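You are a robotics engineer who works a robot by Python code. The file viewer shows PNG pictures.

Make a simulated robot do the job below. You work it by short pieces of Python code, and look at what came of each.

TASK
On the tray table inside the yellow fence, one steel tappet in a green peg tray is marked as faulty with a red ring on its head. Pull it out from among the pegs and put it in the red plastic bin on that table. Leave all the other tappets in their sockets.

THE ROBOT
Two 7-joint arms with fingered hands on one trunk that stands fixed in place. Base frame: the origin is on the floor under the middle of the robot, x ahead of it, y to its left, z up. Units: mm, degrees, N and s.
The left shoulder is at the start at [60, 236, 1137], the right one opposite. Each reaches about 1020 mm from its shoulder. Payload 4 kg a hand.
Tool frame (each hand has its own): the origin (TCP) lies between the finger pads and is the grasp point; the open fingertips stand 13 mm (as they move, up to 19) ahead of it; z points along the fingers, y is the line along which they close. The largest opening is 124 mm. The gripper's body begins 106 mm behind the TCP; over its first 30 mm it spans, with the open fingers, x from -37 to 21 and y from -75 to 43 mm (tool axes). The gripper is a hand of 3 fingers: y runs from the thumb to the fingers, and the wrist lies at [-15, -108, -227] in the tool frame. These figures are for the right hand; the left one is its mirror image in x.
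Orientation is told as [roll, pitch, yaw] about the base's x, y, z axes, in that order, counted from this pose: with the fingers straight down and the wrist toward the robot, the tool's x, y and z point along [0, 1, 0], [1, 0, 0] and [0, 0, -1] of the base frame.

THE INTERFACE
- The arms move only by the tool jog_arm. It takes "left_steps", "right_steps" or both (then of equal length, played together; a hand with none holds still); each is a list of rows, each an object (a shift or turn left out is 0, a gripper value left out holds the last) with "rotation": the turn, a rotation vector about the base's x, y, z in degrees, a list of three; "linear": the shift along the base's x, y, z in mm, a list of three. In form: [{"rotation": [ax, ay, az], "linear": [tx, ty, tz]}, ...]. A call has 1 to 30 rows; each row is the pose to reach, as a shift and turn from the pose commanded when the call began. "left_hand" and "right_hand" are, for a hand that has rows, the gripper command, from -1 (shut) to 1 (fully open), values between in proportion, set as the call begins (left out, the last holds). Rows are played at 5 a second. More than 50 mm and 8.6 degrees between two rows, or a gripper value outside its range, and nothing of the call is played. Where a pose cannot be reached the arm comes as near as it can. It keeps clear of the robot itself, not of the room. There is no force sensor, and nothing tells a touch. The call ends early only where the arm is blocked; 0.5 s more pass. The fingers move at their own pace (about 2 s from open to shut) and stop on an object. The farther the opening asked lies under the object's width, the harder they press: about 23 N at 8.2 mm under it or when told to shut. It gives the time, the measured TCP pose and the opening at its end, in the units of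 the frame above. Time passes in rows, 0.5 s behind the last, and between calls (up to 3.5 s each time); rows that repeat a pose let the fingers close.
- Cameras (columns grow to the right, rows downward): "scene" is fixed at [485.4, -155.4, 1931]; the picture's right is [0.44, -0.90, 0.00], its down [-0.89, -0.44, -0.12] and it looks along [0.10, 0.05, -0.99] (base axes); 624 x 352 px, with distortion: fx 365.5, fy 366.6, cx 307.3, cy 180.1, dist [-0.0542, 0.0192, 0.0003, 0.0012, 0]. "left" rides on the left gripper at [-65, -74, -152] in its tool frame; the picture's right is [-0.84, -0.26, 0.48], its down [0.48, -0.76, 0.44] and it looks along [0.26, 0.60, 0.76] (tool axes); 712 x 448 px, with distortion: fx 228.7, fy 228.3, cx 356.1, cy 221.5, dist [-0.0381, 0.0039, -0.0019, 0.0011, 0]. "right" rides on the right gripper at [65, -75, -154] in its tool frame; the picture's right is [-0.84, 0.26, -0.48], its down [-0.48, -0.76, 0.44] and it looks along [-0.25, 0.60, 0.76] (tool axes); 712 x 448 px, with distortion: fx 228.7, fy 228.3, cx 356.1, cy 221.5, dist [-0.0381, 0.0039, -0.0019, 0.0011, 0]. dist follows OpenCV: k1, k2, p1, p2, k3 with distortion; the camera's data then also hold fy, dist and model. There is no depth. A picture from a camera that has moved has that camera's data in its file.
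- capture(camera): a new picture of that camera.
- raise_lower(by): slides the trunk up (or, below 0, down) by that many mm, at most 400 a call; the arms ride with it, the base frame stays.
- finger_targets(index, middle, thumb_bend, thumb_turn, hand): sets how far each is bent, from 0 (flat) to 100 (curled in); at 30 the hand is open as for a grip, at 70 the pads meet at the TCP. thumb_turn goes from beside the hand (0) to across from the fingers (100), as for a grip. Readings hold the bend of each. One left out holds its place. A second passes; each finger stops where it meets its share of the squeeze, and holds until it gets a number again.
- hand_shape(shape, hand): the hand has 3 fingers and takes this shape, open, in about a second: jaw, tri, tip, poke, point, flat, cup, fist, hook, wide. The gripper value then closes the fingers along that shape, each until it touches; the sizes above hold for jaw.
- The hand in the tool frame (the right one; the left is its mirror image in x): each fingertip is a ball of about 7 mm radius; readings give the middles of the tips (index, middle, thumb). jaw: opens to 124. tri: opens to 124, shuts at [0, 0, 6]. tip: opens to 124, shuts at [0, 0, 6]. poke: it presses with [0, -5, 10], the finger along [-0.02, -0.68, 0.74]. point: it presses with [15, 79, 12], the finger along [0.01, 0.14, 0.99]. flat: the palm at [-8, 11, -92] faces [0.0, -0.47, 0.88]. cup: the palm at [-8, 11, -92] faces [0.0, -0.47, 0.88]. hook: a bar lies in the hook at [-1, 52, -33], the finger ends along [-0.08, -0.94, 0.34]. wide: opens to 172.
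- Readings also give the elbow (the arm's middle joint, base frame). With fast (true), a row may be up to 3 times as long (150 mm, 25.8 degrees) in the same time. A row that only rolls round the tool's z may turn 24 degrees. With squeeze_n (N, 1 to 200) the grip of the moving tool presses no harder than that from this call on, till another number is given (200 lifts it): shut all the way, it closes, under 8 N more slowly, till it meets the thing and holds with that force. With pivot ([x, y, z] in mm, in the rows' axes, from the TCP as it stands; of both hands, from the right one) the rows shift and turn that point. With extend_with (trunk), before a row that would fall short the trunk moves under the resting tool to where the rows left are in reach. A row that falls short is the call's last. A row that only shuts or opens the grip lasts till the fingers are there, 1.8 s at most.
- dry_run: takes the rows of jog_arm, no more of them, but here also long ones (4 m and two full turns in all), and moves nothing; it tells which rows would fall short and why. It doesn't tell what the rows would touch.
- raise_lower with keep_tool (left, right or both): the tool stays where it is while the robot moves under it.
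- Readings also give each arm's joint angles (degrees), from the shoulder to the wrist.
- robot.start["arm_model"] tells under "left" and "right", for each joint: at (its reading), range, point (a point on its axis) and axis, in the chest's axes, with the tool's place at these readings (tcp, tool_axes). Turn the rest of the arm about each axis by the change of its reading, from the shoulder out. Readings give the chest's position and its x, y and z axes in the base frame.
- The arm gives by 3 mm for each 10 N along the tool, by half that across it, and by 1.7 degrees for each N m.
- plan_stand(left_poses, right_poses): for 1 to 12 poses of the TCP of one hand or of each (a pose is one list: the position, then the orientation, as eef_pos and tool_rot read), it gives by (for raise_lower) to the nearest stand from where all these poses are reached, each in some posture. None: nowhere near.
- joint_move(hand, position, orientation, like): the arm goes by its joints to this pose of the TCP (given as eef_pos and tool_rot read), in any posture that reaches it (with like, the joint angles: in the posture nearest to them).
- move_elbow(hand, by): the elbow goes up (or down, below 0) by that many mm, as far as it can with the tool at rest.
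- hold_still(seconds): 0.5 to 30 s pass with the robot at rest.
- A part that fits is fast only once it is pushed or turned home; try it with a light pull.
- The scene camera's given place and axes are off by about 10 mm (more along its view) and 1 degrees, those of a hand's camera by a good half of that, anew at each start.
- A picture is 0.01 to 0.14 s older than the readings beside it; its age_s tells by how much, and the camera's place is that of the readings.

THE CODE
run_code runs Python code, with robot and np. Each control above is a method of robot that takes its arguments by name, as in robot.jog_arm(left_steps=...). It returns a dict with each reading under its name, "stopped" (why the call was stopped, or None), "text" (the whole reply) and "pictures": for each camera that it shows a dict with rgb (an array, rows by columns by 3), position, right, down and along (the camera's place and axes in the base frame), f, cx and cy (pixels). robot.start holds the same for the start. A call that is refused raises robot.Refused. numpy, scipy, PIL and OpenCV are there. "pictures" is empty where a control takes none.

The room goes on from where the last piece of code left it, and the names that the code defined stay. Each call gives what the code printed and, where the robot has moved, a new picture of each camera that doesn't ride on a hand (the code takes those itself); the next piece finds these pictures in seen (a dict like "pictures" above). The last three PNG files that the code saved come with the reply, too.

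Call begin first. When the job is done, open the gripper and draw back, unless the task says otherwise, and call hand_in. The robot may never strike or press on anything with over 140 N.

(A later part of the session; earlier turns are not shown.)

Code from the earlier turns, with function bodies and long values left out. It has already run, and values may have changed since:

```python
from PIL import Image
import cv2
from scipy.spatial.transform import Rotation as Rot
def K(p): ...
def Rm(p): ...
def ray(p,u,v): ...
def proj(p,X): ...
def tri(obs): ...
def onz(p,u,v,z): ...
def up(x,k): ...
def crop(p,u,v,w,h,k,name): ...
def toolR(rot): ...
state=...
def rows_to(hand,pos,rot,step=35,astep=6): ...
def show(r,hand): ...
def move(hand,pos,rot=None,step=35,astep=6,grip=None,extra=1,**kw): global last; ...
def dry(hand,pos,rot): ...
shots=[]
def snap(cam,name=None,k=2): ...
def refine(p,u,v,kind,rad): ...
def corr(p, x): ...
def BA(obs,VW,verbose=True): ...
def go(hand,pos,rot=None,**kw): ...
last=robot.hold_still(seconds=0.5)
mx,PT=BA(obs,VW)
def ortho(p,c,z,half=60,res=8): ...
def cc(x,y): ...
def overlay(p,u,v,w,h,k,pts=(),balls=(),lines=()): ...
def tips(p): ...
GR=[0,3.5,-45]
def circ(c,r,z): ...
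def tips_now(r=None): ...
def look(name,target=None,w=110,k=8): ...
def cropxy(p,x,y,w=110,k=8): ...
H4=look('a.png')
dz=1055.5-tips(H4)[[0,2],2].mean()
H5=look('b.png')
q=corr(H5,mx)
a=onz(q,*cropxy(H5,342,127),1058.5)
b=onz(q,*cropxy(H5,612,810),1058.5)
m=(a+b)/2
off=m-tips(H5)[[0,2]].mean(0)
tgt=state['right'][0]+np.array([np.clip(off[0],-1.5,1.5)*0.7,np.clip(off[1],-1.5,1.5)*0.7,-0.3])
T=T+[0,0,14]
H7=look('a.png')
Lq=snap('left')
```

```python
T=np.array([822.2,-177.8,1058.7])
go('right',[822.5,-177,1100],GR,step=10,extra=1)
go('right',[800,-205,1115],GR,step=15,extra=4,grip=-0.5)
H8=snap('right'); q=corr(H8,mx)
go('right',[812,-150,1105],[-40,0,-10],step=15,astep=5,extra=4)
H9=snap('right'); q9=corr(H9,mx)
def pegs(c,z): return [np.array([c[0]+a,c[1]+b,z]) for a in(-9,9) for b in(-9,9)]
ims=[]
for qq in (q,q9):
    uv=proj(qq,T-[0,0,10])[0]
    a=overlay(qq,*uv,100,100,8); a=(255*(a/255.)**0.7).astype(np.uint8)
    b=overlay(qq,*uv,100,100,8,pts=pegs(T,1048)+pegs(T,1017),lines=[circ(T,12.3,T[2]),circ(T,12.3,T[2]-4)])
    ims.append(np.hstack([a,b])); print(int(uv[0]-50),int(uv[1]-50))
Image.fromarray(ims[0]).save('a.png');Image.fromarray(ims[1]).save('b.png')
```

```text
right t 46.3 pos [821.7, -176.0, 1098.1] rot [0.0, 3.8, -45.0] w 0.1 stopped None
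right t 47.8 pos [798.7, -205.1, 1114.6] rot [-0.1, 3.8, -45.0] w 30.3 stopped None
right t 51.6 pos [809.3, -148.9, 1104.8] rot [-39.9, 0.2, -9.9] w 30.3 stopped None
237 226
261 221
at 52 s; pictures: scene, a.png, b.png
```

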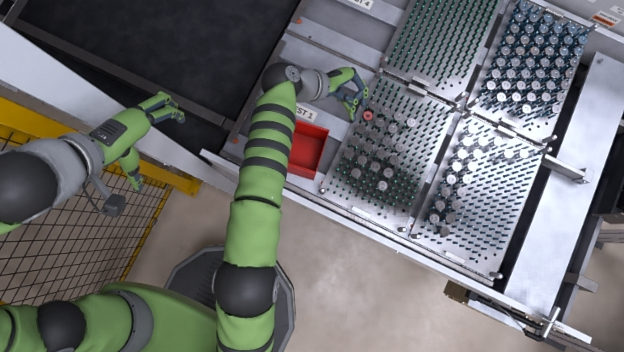

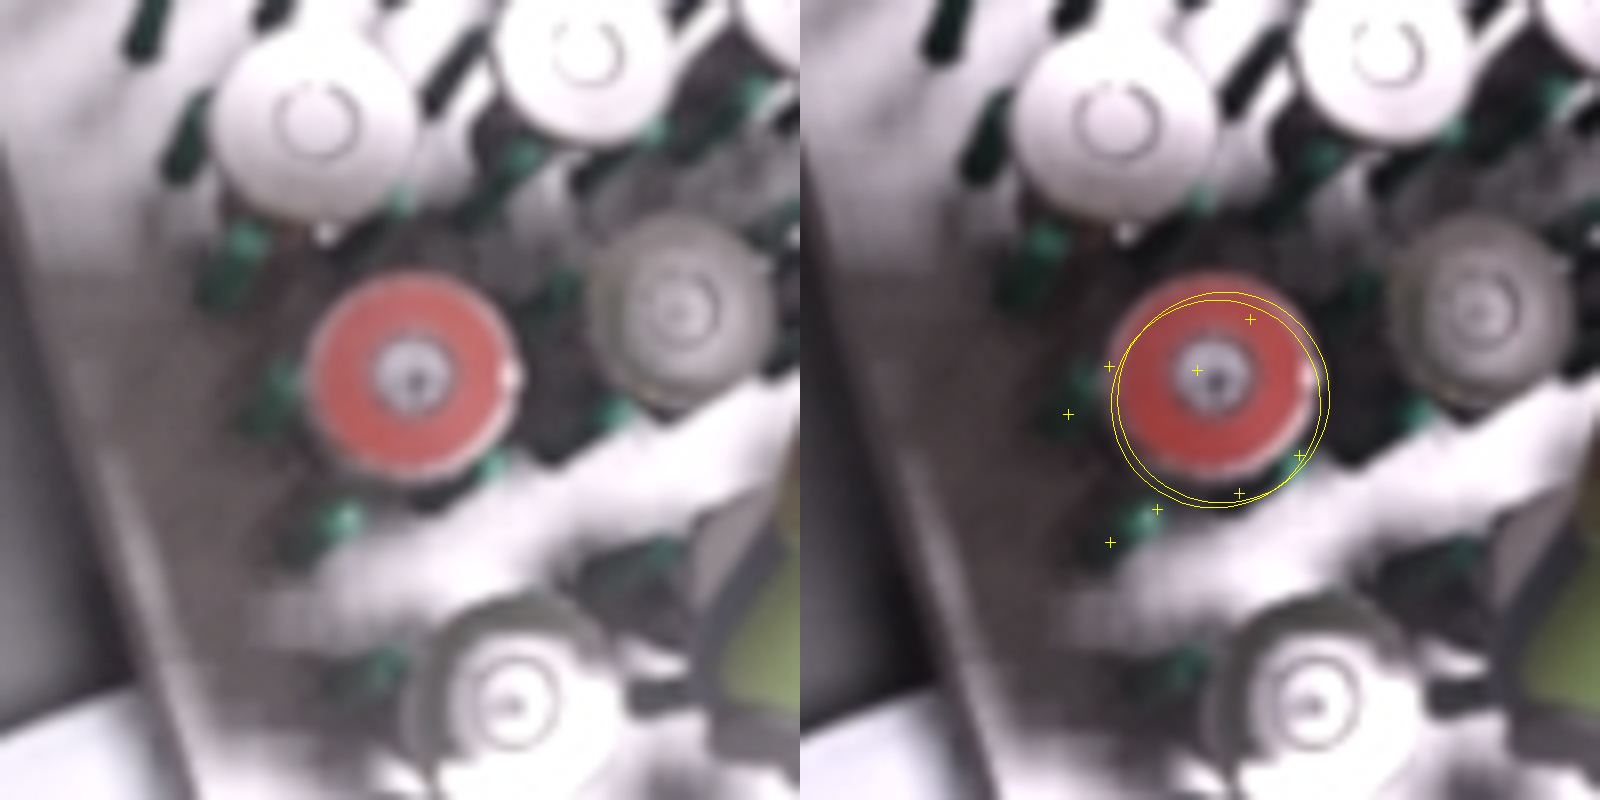

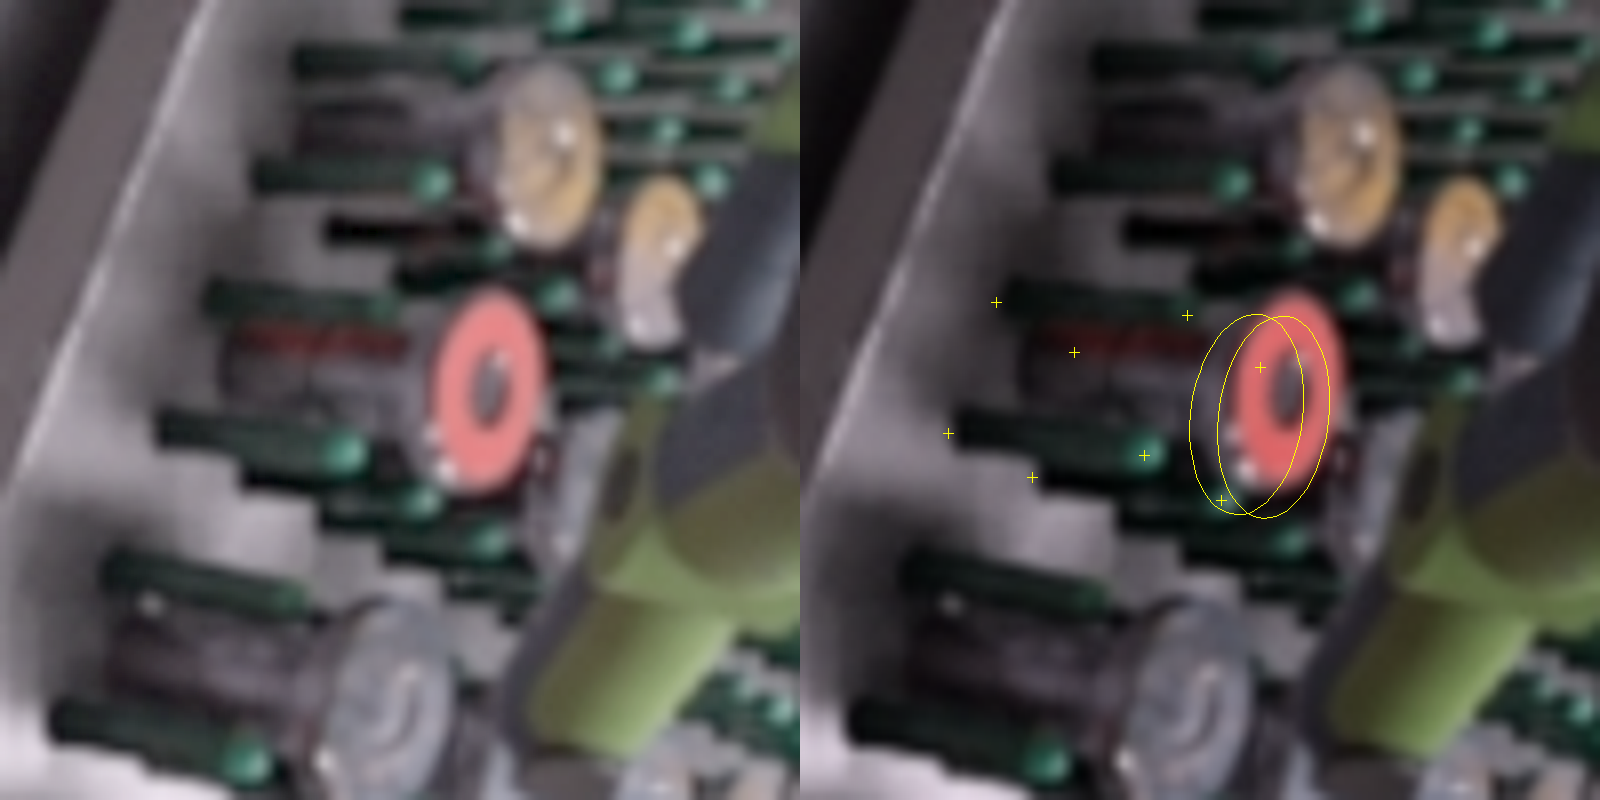

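```python
f8=lambda x,y:(237+up(x,8),226+up(y,8)); f9=lambda x,y:(261+up(x,8),221+up(y,8))
q7=corr(H7,mx)
print('peg NL',tri([(q,*f8(345,520)),(q9,*f9(345,455)),(q7,*cropxy(H7,325,580))]))
print('peg NR',tri([(q,*f8(492,465)),(q9,*f9(425,500)),(q7,*cropxy(H7,588,460))]))
print('peg next NL',tri([(q,*f8(247,243)),(q9,*f9(432,183))]))
print('ring',tri([(q,*f8(412,376)),(q9,*f9(489,391))]))
print('Tp10',tri([(q,*f8(317,123)),(q9,*f9(548,155)),(q7,*cropxy(H7,285,142))]))
print('T10',tri([(q,*f8(517,703)),(q9,*f9(388,710)),(q7,*cropxy(H7,535,785))]))
print('foot NL',[onz(q9,*f9(162,430),z).round(1) for z in (1015,1017,1019)])
Lq=snap('left','a.png')
```

```text
peg NL (array([ 813.2, -167.9, 1049. ]), [1.2, 0.2, 1.4])
peg NR (array([ 813.6, -192.3, 1049.6]), [7.0, 4.1, 10.5])
peg next NL (array([ 847.7, -165.7, 1050.9]), [0.4, 0.4])
ring (array([ 824.8, -176.4, 1060.5]), [0.2, 0.2])
Tp10 (array([ 858.1, -177.1, 1059.2]), [1.2, 0.3, 1.5])
T10 (array([ 786.5, -177. , 1058.9]), [1.2, 0.3, 1.3])
foot NL [array([ 815., -173., 1015.]), array([ 814.4, -170.9, 1017. ]), array([ 813.9, -168.8, 1019. ])]
at 52 s; pictures: a.png
```

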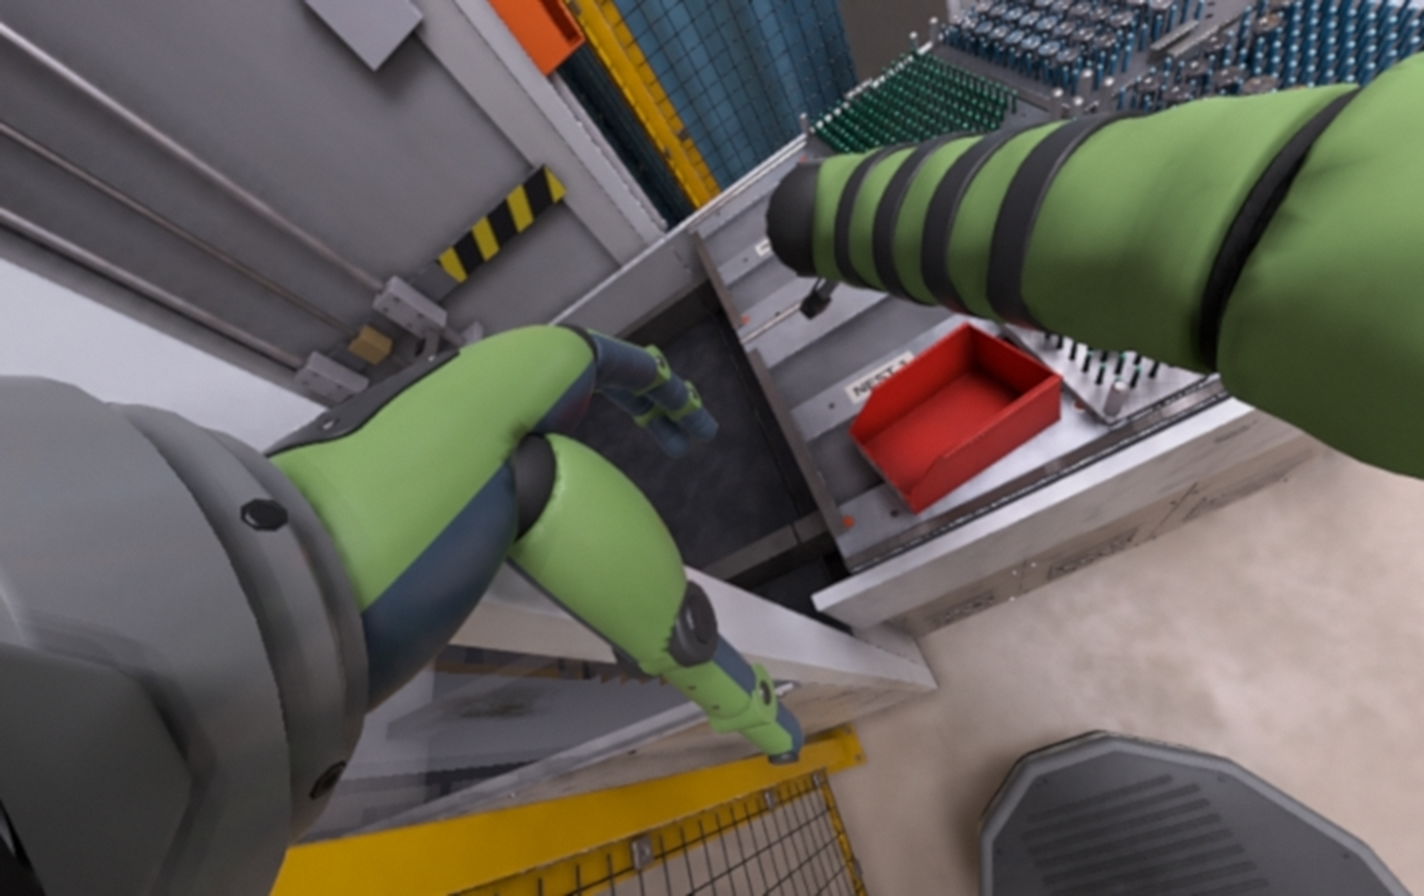

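```python
T=np.array([824.8,-176.6,1059.0])
go('right',[815,-180,1150],[0,0,0],step=20)
go('right',[822,-180,1130],[0,3.5,50],step=20)
print(last['right_elbow'])
move('left',state['left'][0],grip=-0.95,extra=8,squeeze_n=5)
go('left',[700,40,1260],[0,-20,0],step=25)
print(last['left_elbow'],last['left_fingertips'])
Lq=snap('left','a.png')
```

```text
right t 53.5 pos [814.0, -180.9, 1149.5] rot [-0.1, 0.3, 0.0] w 30.3 stopped None
right t 56.3 pos [819.8, -180.8, 1130.0] rot [0.0, 3.5, 49.9] w 30.4 stopped None
[400.5, -315.2, 1330.4]
left t 63.3 pos [504.7, 127.9, 1339.2] rot [0.0, 0.1, 0.0] w 3.9 stopped None
left t 65.9 pos [697.5, 39.5, 1259.2] rot [-0.1, -19.9, 0.3] w 3.9 stopped None
[212.6, 266.3, 1501.8] [[-8.3, 8.7, 5.1], [8.2, 8.6, 5.1], [0.3, -8.7, 8.0]]
at 66 s; pictures: scene, a.png
```

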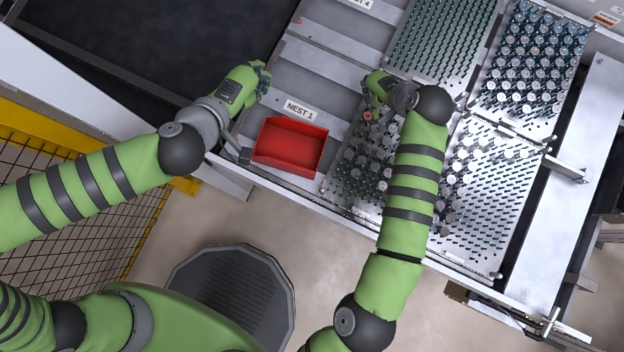

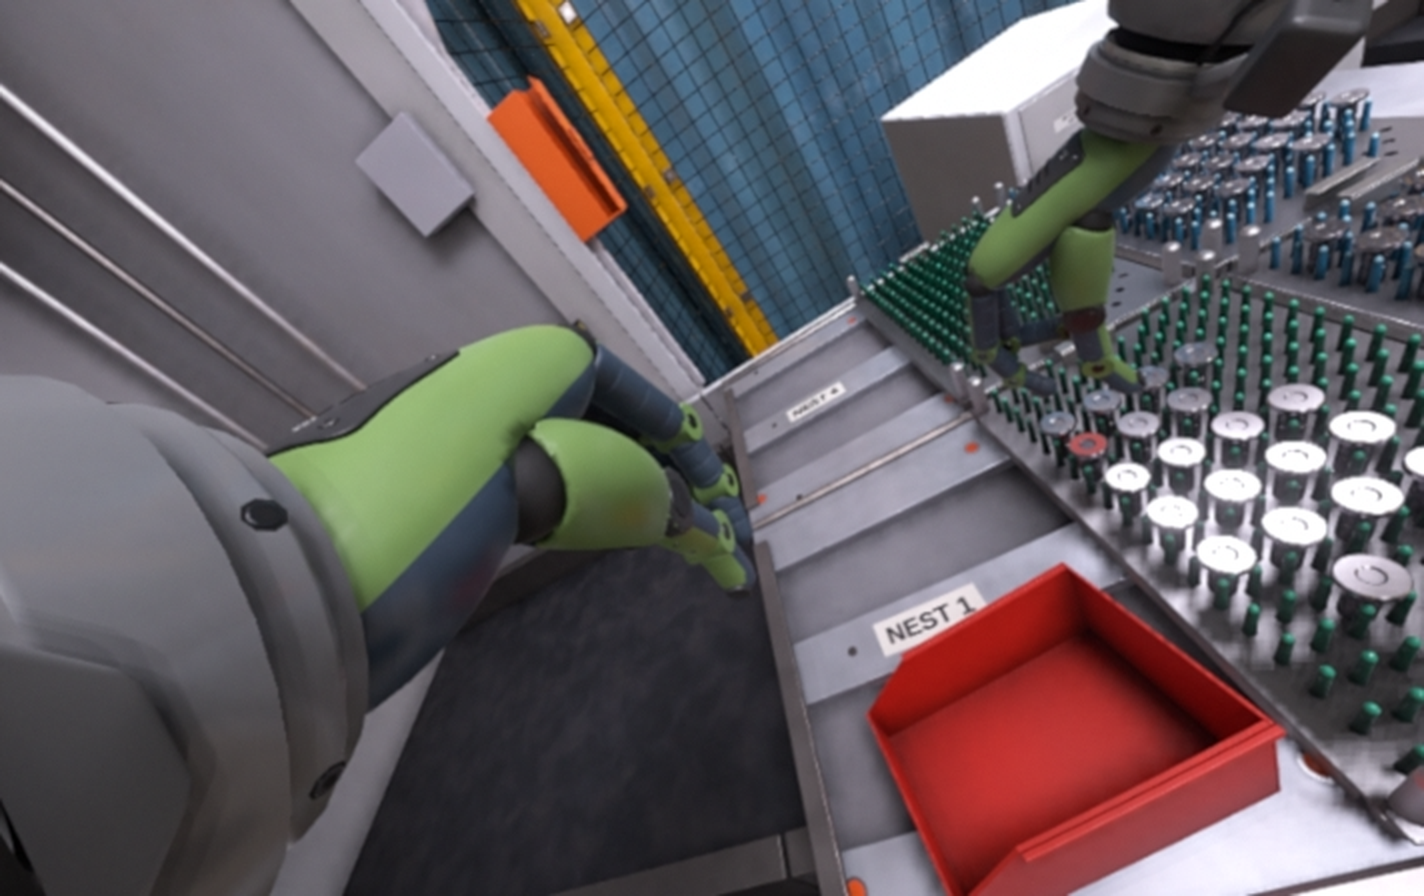

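```python
go('left',[790,10,1135],[0,-30,-15],step=20,extra=2)
print(last['left_elbow'])
Lq=snap('left','c.png')
def side(p,r=None,span=(-70,70,-90,40),res=4,x=0):
    r=r or last
    R=toolR(r['right_tool_rot']); o=np.array(r['right_eef_pos'])
    ys=np.arange(span[1],span[0],-1/res); zs=np.arange(span[2],span[3],1/res)
    Y,Z=np.meshgrid(ys,zs); P=o+np.stack([np.full_like(Y,x),Y,Z],-1).reshape(-1,3)@R.T
    uv=proj(p,P).reshape(*Y.shape,2).astype(np.float32)
    im=cv2.remap(p['rgb'],uv[...,0],uv[...,1],cv2.INTER_CUBIC)
    im=(255*(im/255.)**0.7).astype(np.uint8)
    for t in np.array(r['right_fingertips']): cv2.circle(im,(int((span[1]-t[1])*res),int((t[2]-span[2])*res)),7*res,(0,255,255),1)
    return im
ims=[side(Lq)]
for g in (-0.62,0.0,0.6):
    move('right',state['right'][0],grip=g,extra=7,squeeze_n=12)
    print(last['right_fingertips'],last['right_bend'])
    ims.append(side(snap('left')))
Image.fromarray(np.vstack([np.hstack(ims[:2]),np.hstack(ims[2:])])).save('a.png')
```

```text
left t 68.3 pos [782.2, -0.1, 1142.4] rot [0.0, -30.4, -15.4] w 3.9 stopped None
t: 68.3
left_eef_pos: [782.2, -0.1, 1142.4]
left_tool_rot: [0.0, -30.4, -15.4]
left_gripper_width: 3.9
left_shape: jaw
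left_bend: [69.0, 69.0, 68.0, 100.0]
left_fingertips: [[-8.3, 8.7, 5.1], [8.2, 8.6, 5.1], [0.3, -8.7, 8.0]]
left_joint angles: [-18.3, 35.7, 3.4, 96.4, -136.8, 20.5, 122.0]
left_elbow: [310.6, 257.7, 1449.4]
right_eef_pos: [818.2, -181.1, 1132.3]
right_tool_rot: [0.0, 3.4, 50.0]
right_gripper_width: 30.4
right_shape: tip
right_bend: [60.0, 94.0, 61.0, 100.0]
right_fingertips: [[0.1, 22.1, 5.4], [-8.9, -7.8, -59.1], [0.7, -22.0, 7.7]]
right_joint angles: [3.8, 54.2, 24.0, 41.4, -17.0, 65.4, -42.6]
right_elbow: [406.1, -315.3, 1328.7]
left joints allow a turn about the tool's z of: [140.0, -160.0]
trunk travel left (down, up): [-500.0, 90.0]
chest position: [-3.8, -5.5, 1136.7]
chest axes: [[1.0, -0.0003, 0.002], [0.0003, 1.0, 0.0033], [-0.002, -0.0033, 1.0]]
Traceback (most recent call last):
  File "code22", line 2, in <module>
    go('left',[790,10,1135],[0,-30,-15],step=20,extra=2)
    ~~^^^^^^^^^^^^^^^^^^^^^^^^^^^^^^^^^^^^^^^^^^^^^^^^^^
  File "code9", line 6, in go
    return move(hand,pos,rot,**kw)
  File "code3", line 26, in move
    raise RuntimeError('move short')
RuntimeError: move short
at 68 s; pictures: scene
```

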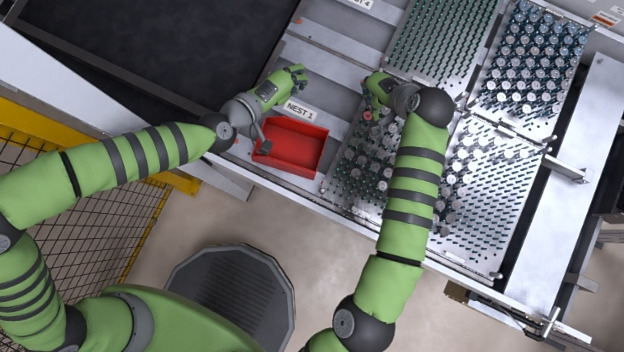

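```python
state['left']=(np.array([790,10,1135.]),np.array([0,-30,-15.]))
rows=rows_to('left',[700,40,1260],[0,-20,0],step=25)
last=robot.jog_arm(left_steps=rows+[rows[-1]]*2); print(last['text'])
```

```text
t: 70.2
left_eef_pos: [697.4, 39.1, 1260.5]
left_tool_rot: [0.1, -20.1, -0.1]
left_gripper_width: 4.0
left_shape: jaw
left_bend: [69.0, 69.0, 68.0, 100.0]
left_fingertips: [[-8.3, 8.7, 5.1], [8.2, 8.6, 5.1], [0.3, -8.7, 8.0]]
left_joint angles: [-37.4, 21.7, -8.2, 95.7, -71.2, 35.6, 71.3]
left_elbow: [208.0, 254.9, 1508.2]
right_eef_pos: [820.5, -179.6, 1129.2]
right_tool_rot: [0.1, 3.5, 49.9]
right_gripper_width: 30.4
right_shape: tip
right_bend: [60.0, 94.0, 61.0, 100.0]
right_fingertips: [[0.1, 22.1, 5.4], [-8.9, -7.8, -59.1], [0.7, -22.0, 7.7]]
right_joint angles: [4.3, 53.4, 24.0, 42.7, -16.9, 64.8, -42.6]
right_elbow: [403.9, -315.2, 1332.9]
left joints allow a turn about the tool's z of: [150.0, -120.0]
trunk travel left (down, up): [-500.0, 90.0]
chest position: [3.3, -1.3, 1137.1]
chest axes: [[1.0, 0.0, -0.0026], [0.0, 1.0, 0.0004], [0.0026, -0.0004, 1.0]]
at 70 s; pictures: scene
```

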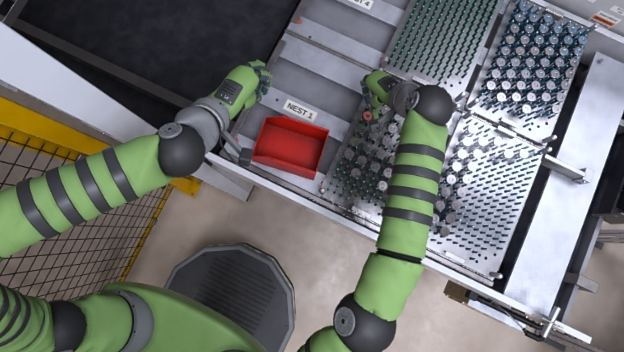

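```python
state['left']=(np.array([700,40,1260.]),np.array([0,-20,0.]))
go('right',[740,-150,1260],[0,0,50],step=25,extra=2)
Lq=snap('left','c.png')
def side(p,r=None,span=(-70,70,-90,40),res=4,x=0):
    r=r or last
    R=toolR(r['right_tool_rot']); o=np.array(r['right_eef_pos'])
    ys=np.arange(span[1],span[0],-1/res); zs=np.arange(span[2],span[3],1/res)
    Y,Z=np.meshgrid(ys,zs); P=o+np.stack([np.full_like(Y,x),Y,Z],-1).reshape(-1,3)@R.T
    uv=proj(p,P).reshape(*Y.shape,2).astype(np.float32)
    im=cv2.remap(p['rgb'],uv[...,0],uv[...,1],cv2.INTER_CUBIC)
    im=(255*(im/255.)**0.7).astype(np.uint8)
    for t in np.array(r['right_fingertips']): cv2.circle(im,(int((span[1]-t[1])*res),int((t[2]-span[2])*res)),7*res,(0,255,255),1)
    return im
Image.fromarray(side(Lq,res=6)).save('a.png')
```

```text
right t 72.3 pos [739.2, -149.6, 1259.8] rot [-0.1, 0.2, 50.0] w 30.4 stopped None
at 72 s; pictures: scene, c.png, a.png
```

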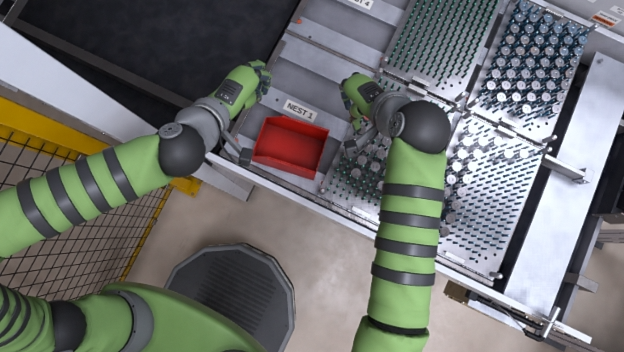

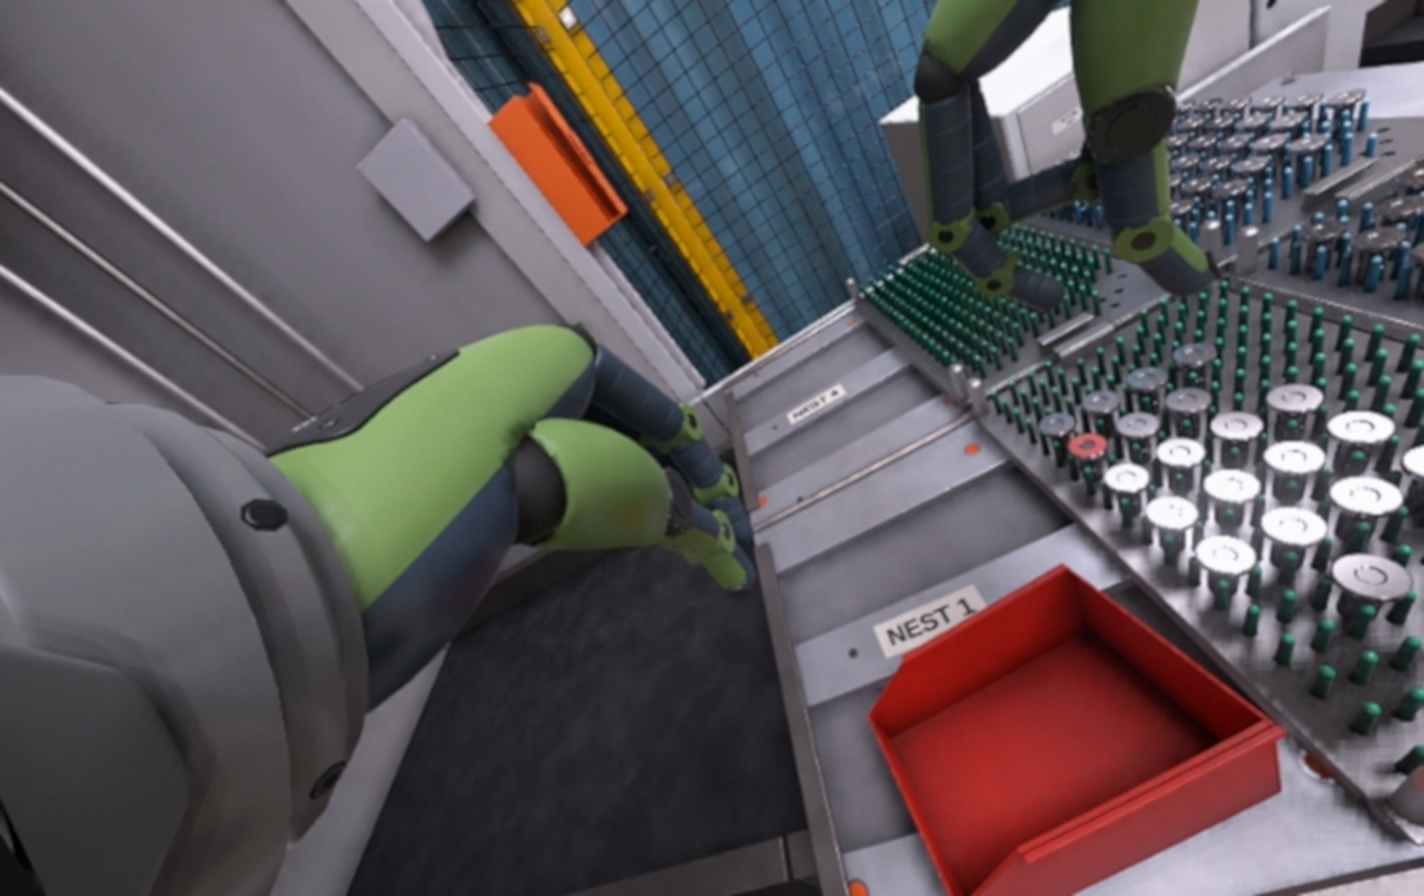

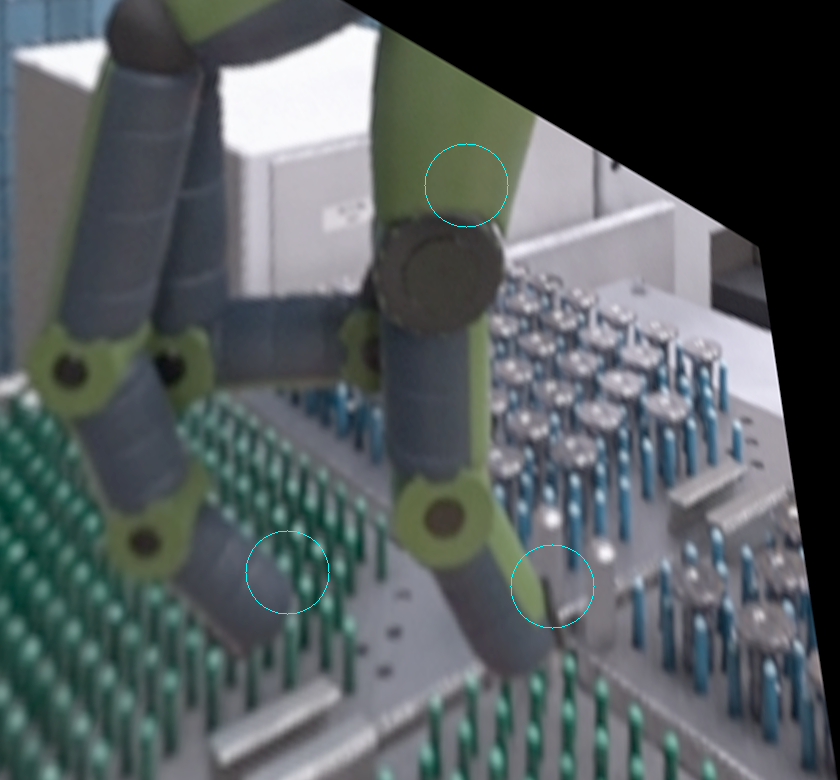

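```python
ims=[]
def sd(): 
    print(last['right_fingertips'],last['right_bend'],last['right_gripper_width'])
    ims.append(side(snap('left'),span=(-80,80,-70,35),res=4))
for g in (-0.62,-0.2,0.4):
    move('right',state['right'][0],grip=g,extra=7,squeeze_n=12); sd()
last=robot.hand_shape(shape='jaw',hand='right'); sd()
move('right',state['right'][0],grip=-0.62,extra=10); sd()
last=robot.hand_shape(shape='tri',hand='right')
move('right',state['right'][0],grip=-0.62,extra=10); sd()
Image.fromarray(np.vstack([np.hstack(ims[:2]),np.hstack(ims[2:4]),np.hstack(ims[4:])])).save('a.png')
```

```text
right t 74.5 pos [739.3, -149.8, 1259.7] rot [-0.1, 0.2, 50.0] w 22.1 stopped None
[[-0.4, 18.5, 6.3], [-8.9, -7.8, -59.1], [0.4, -18.5, 7.9]] [62.0, 93.0, 63.0, 100.0] 22.1
right t 76.7 pos [739.3, -149.8, 1259.7] rot [-0.1, 0.2, 50.0] w 48.7 stopped None
[[-0.1, 32.1, 5.2], [-8.6, -9.2, -57.3], [1.8, -30.5, 7.0]] [54.0, 93.0, 55.0, 100.0] 48.7
right t 79.1 pos [739.3, -149.8, 1259.7] rot [-0.1, 0.2, 50.0] w 85.8 stopped None
[[-0.3, 50.2, 5.8], [-8.8, -7.2, -58.0], [0.3, -50.9, 4.2]] [42.0, 93.0, 43.0, 99.0] 85.8
[[8.3, 69.1, 4.9], [-9.3, 59.8, 5.4], [0.0, -69.3, 0.9]] [30.0, 36.0, 32.0, 98.0] 115.1
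right t 84.3 pos [739.3, -149.8, 1259.7] rot [-0.1, 0.2, 50.0] w 23.7 stopped None
[[7.6, 17.7, 4.4], [-9.2, 18.6, 5.6], [-0.4, -20.5, 8.1]] [63.0, 63.0, 62.0, 100.0] 23.7
right t 89.2 pos [739.3, -149.8, 1259.7] rot [-0.1, 0.2, 50.0] w 23.7 stopped None
[[8.4, 18.6, 4.8], [-9.0, 18.8, 4.7], [-0.1, -18.5, 7.7]] [63.0, 62.0, 63.0, 100.0] 23.7
at 89 s; pictures: scene, a.png
```

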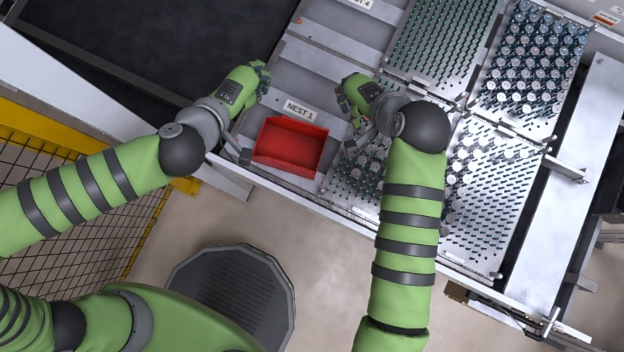

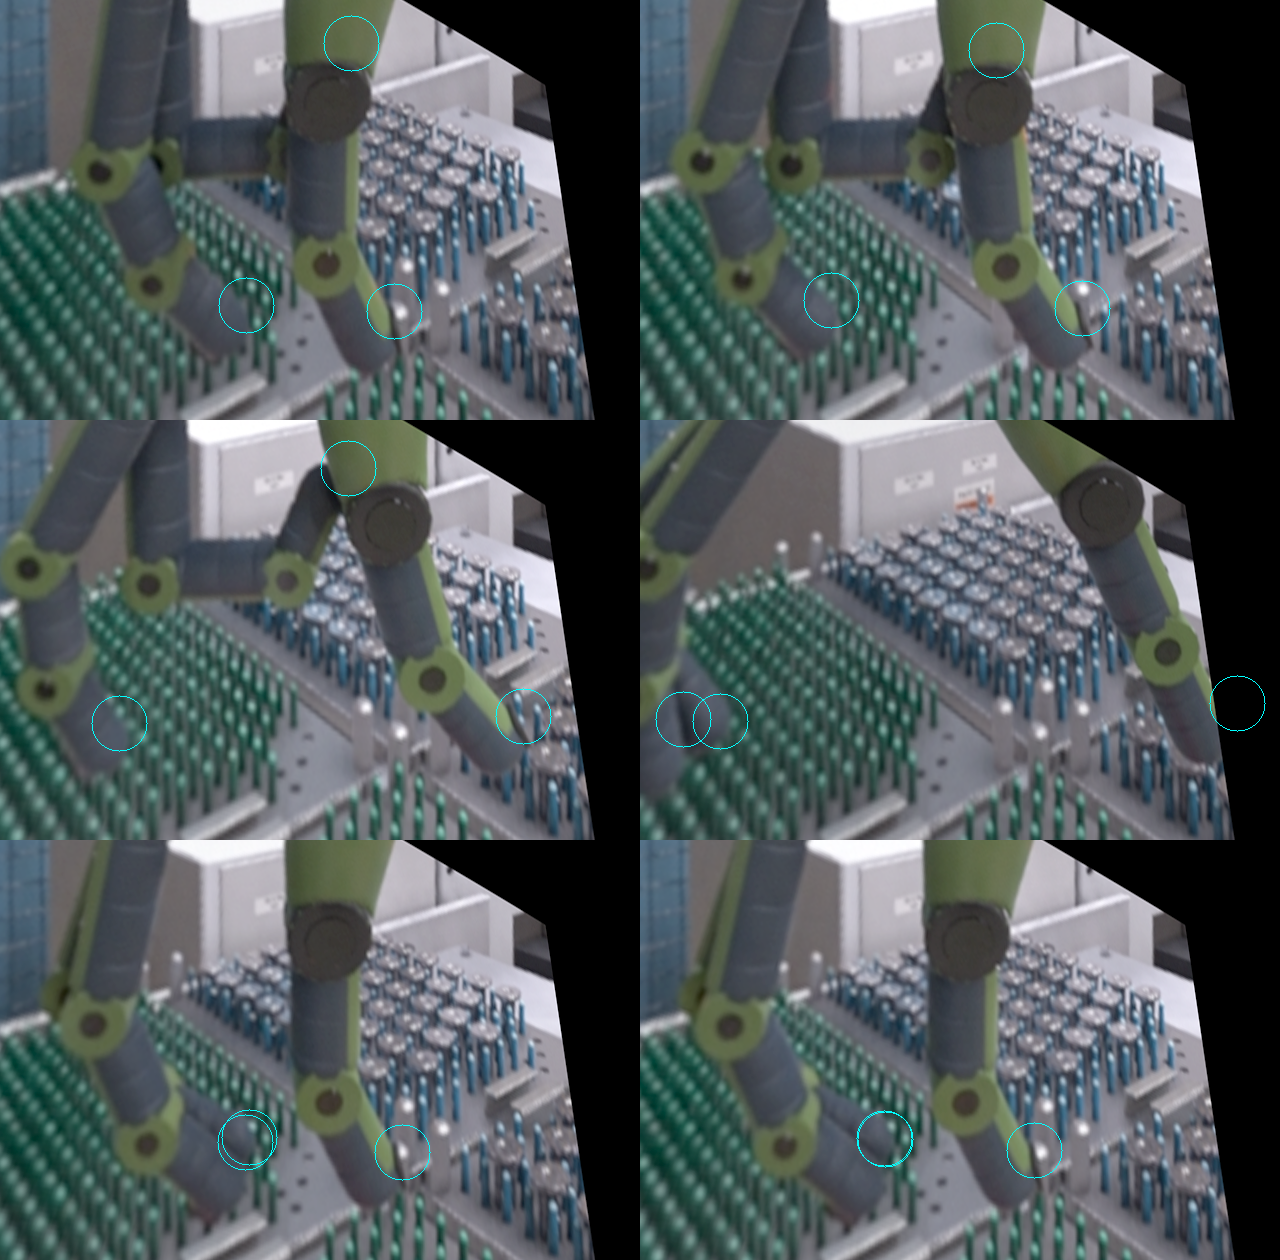

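```python
last=robot.hand_shape(shape='tip',hand='right')
move('right',state['right'][0],grip=-0.40,extra=10)
print(last['right_fingertips'],last['right_gripper_width'])
G2=[0,-12,45]
SOCK=np.array([822.3,-177.0]); u=np.array([1,1])/2**.5; lat=np.array([-1,1])/2**.5
ft=np.array(last['right_fingertips']); ti=np.array([0,ft[0,1],5.3]); 
idx=np.r_[SOCK+23.0*u-1.3*lat,1055.5]
TG=idx-toolR(G2)@ti; print('TCP',TG,'thumb',TG+toolR(G2)@ft[2])
go('right',TG+[0,0,90],G2,step=25,extra=2)
go('right',TG+[0,0,45],G2,step=15,extra=3)
def rel(p):
    t=tips(p)
    for n,a in (('index',t[0]),('thumb',t[2])): print(n,'radial %.1f lateral %.1f z %.1f'%((a[:2]-SOCK)@u,(a[:2]-SOCK)@lat,a[2]))
J1=look('a.png',w=130,k=6); rel(J1)
Lq=snap('left'); crop(Lq,555,210,100,100,10,'c.png')
```

```text
right t 94.7 pos [739.3, -149.8, 1259.7] rot [-0.1, 0.2, 50.0] w 37.3 stopped None
[[0.2, 25.7, 4.5], [-8.1, -6.5, -58.5], [2.0, -26.3, 7.7]] 37.3
TCP [ 820.92798282 -180.21049481 1055.34085183] thumb [ 802.45526938 -195.85478112 1042.34103784]
right t 96.5 pos [818.2, -179.7, 1144.4] rot [0.0, -11.7, 44.9] w 37.3 stopped None
right t 97.8 pos [818.9, -179.2, 1099.1] rot [0.0, -11.7, 44.9] w 37.3 stopped None
index [ 837.2 -160.7 1099.9] thumb [ 800.4 -194.9 1086.2] mid [ 818.8 -177.8 1093.1]
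index radial 22.1 lateral 1.0 z 1099.9
thumb radial -28.1 lateral 2.9 z 1086.2
at 98 s; pictures: scene, a.png, c.png
```

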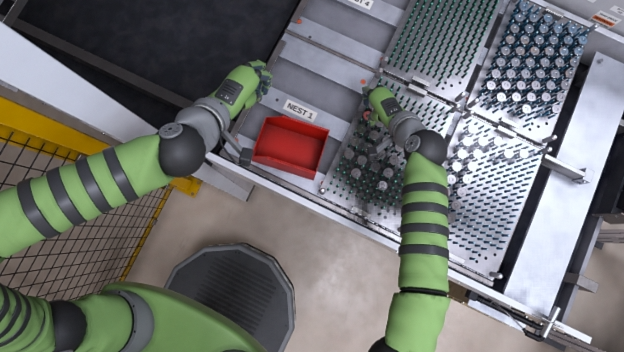

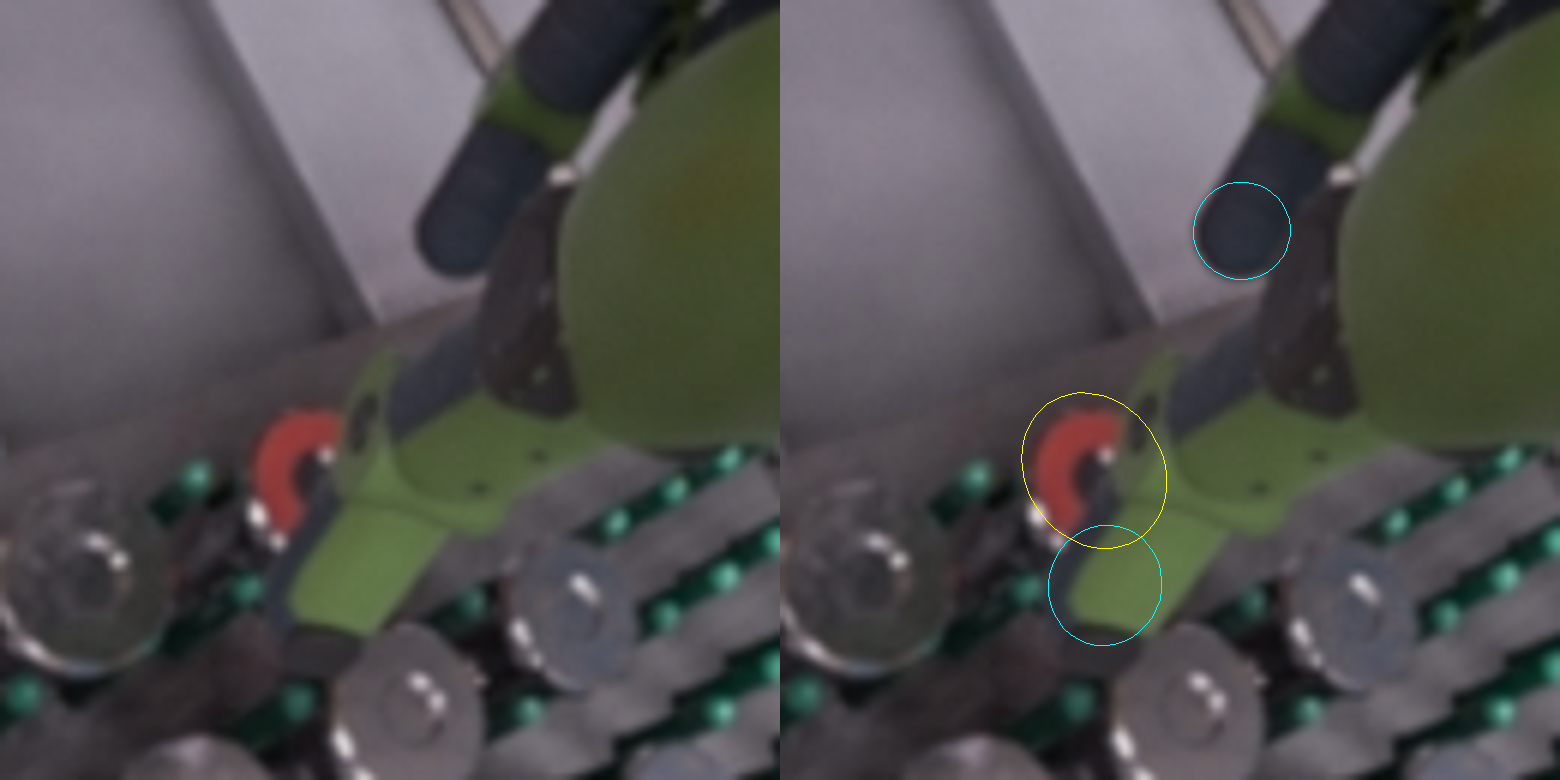

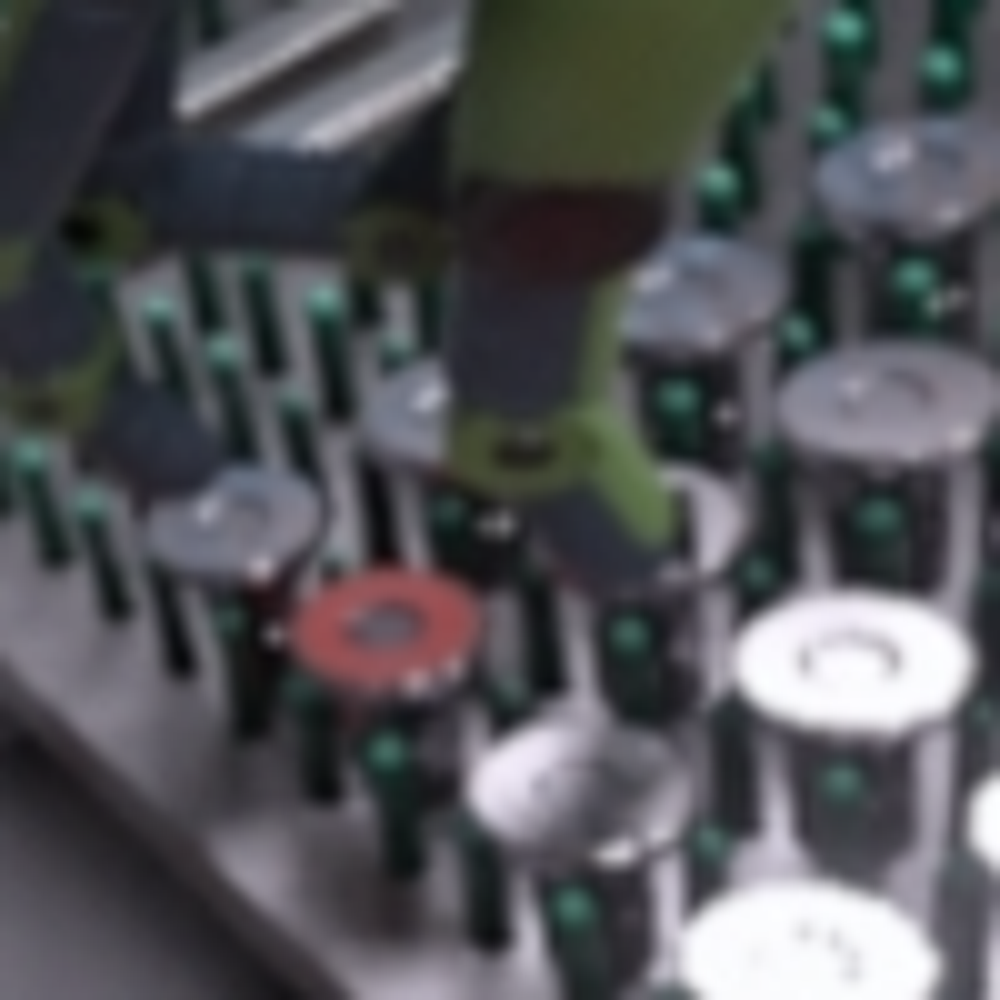

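```python
q=corr(J1,mx)
for n,xy in {'T10':(88,580),'T01':(408,710),'Tp11':(575,612),'ring':(322,481)}.items():
    print(n,onz(q,*cropxy(J1,*xy,w=130,k=6),1059).round(1),PT[n].round(1))
cmd=TG+[0,0,0]-2.8*lat[0]*np.array([1,0,0])-2.8*lat[1]*np.array([0,1,0])+np.r_[1.0*u,0]
print(cmd)
go('right',cmd+[0,0,28],G2,step=6,extra=3)
J2=look('a.png',w=130,k=6); rel(J2)
```

```text
T10 [ 785.2 -178.5 1059. ] [ 786.4 -176.6 1058.8]
T01 [ 820.7 -213.3 1059. ] [ 822.5 -212.9 1058.1]
Tp11 [ 856.5 -214.  1059. ] [ 858.1 -213.2 1059. ]
ring [ 824.8 -178.8 1059. ] [ 822.5 -177.  1059.3]
[ 823.61498859 -181.48328701 1055.34085183]
right t 99.1 pos [822.8, -180.3, 1084.3] rot [0.0, -11.7, 44.9] w 37.3 stopped None
index [ 841.1 -161.8 1085.1] thumb [ 804.3 -196.  1071.4] mid [ 822.7 -178.9 1078.3]
index radial 24.1 lateral -2.5 z 1085.1
thumb radial -26.2 lateral -0.6 z 1071.4
at 99 s; pictures: scene, a.png
```

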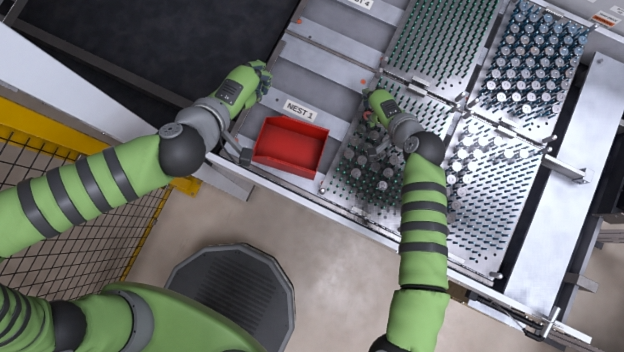

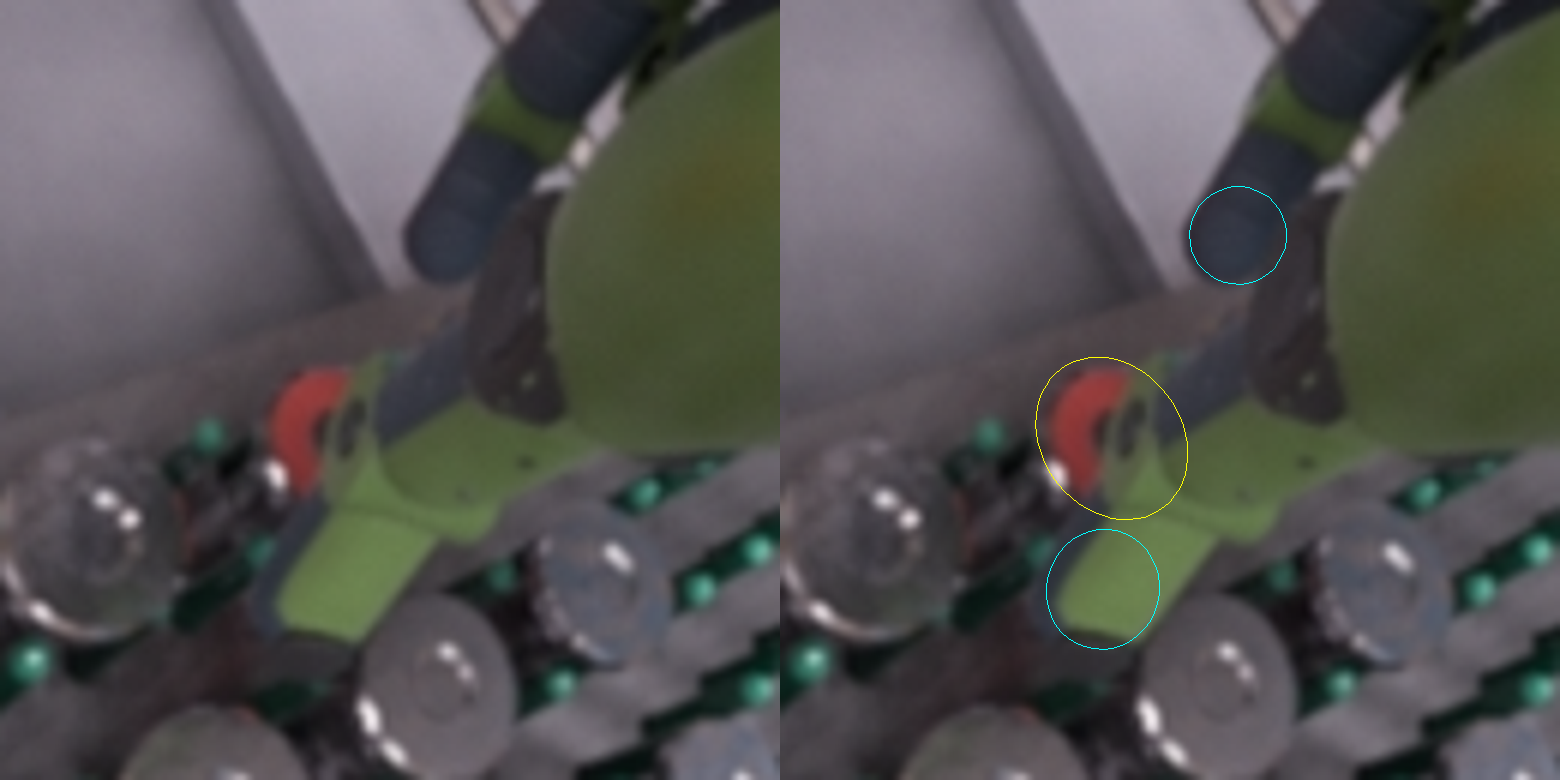

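```python
rs=[p for p in shots if p['cam']=='right']
Pm=np.array([toolR(p['rot']).T@(corr(p,mx)['position']-p['tcp']) for p in rs]); Am=Rot.from_matrix([Rm(corr(p,mx))@toolR(p['rot']) for p in rs]).mean().as_matrix()
print(Pm.mean(0),Pm.std(0))
def rigid(p):
    q=dict(p); R=toolR(p['rot']); q['position']=p['tcp']+R@Pm.mean(0); q['right'],q['down'],q['along']=Am@R.T; return q
def report(p,d,w=130,k=6):
    q=rigid(p); offs=[]
    for n,xy in d.items():
        X=onz(q,*cropxy(p,*xy,w=w,k=k),1059); print(n,X.round(1))
        g={'T10':(-36,0),'T01':(0,-36),'Tp11':(36,-36),'Tp10':(36,0),'T11':(-36,-36)}.get(n)
        if g: offs.append(X[:2]-g)
    S=np.mean(offs,0); t=tips(p); print('socket',S.round(1))
    for n,a in (('index',t[0]),('thumb',t[2])): print(n,'radial %.1f lateral %.1f z %.1f'%((a[:2]-S)@u,(a[:2]-S)@lat,a[2]))
report(J1,{'T10':(88,580),'T01':(408,710),'Tp11':(575,612),'ring':(322,481)})
report(J2,{'T10':(97,537),'T01':(437,682),'Tp11':(606,578),'ring':(342,443)})
ims=[]
for p in (J1,J2):
    q=rigid(p); t=tips(p); uv=proj(q,t[[0,2]].mean(0))[0]
    im=overlay(q,*uv,130,130,6,balls=[(t[0],7),(t[2],7)]); ims.append((255*(im/255.)**0.6).astype(np.uint8))
Image.fromarray(np.hstack(ims)).save('a.png')
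```

```text
[  61.7370147   -71.03215688 -158.24525716] [0.87001349 0.85008754 0.72104906]
T10 [ 784.4 -178.5 1059. ]
T01 [ 819.7 -213.1 1059. ]
Tp11 [ 855.4 -213.9 1059. ]
ring [ 823.8 -178.8 1059. ]
socket [ 819.8 -177.8]
index radial 24.5 lateral -0.2 z 1099.9
thumb radial -25.8 lateral 1.7 z 1086.2
T10 [ 786.5 -177.4 1059. ]
T01 [ 822.2 -212.8 1059. ]
Tp11 [ 858.1 -212.9 1059. ]
ring [ 826.  -178.4 1059. ]
socket [ 822.2 -177.1]
index radial 24.2 lateral -2.5 z 1085.1
thumb radial -26.1 lateral -0.6 z 1071.4
at 99 s; pictures: a.png
```

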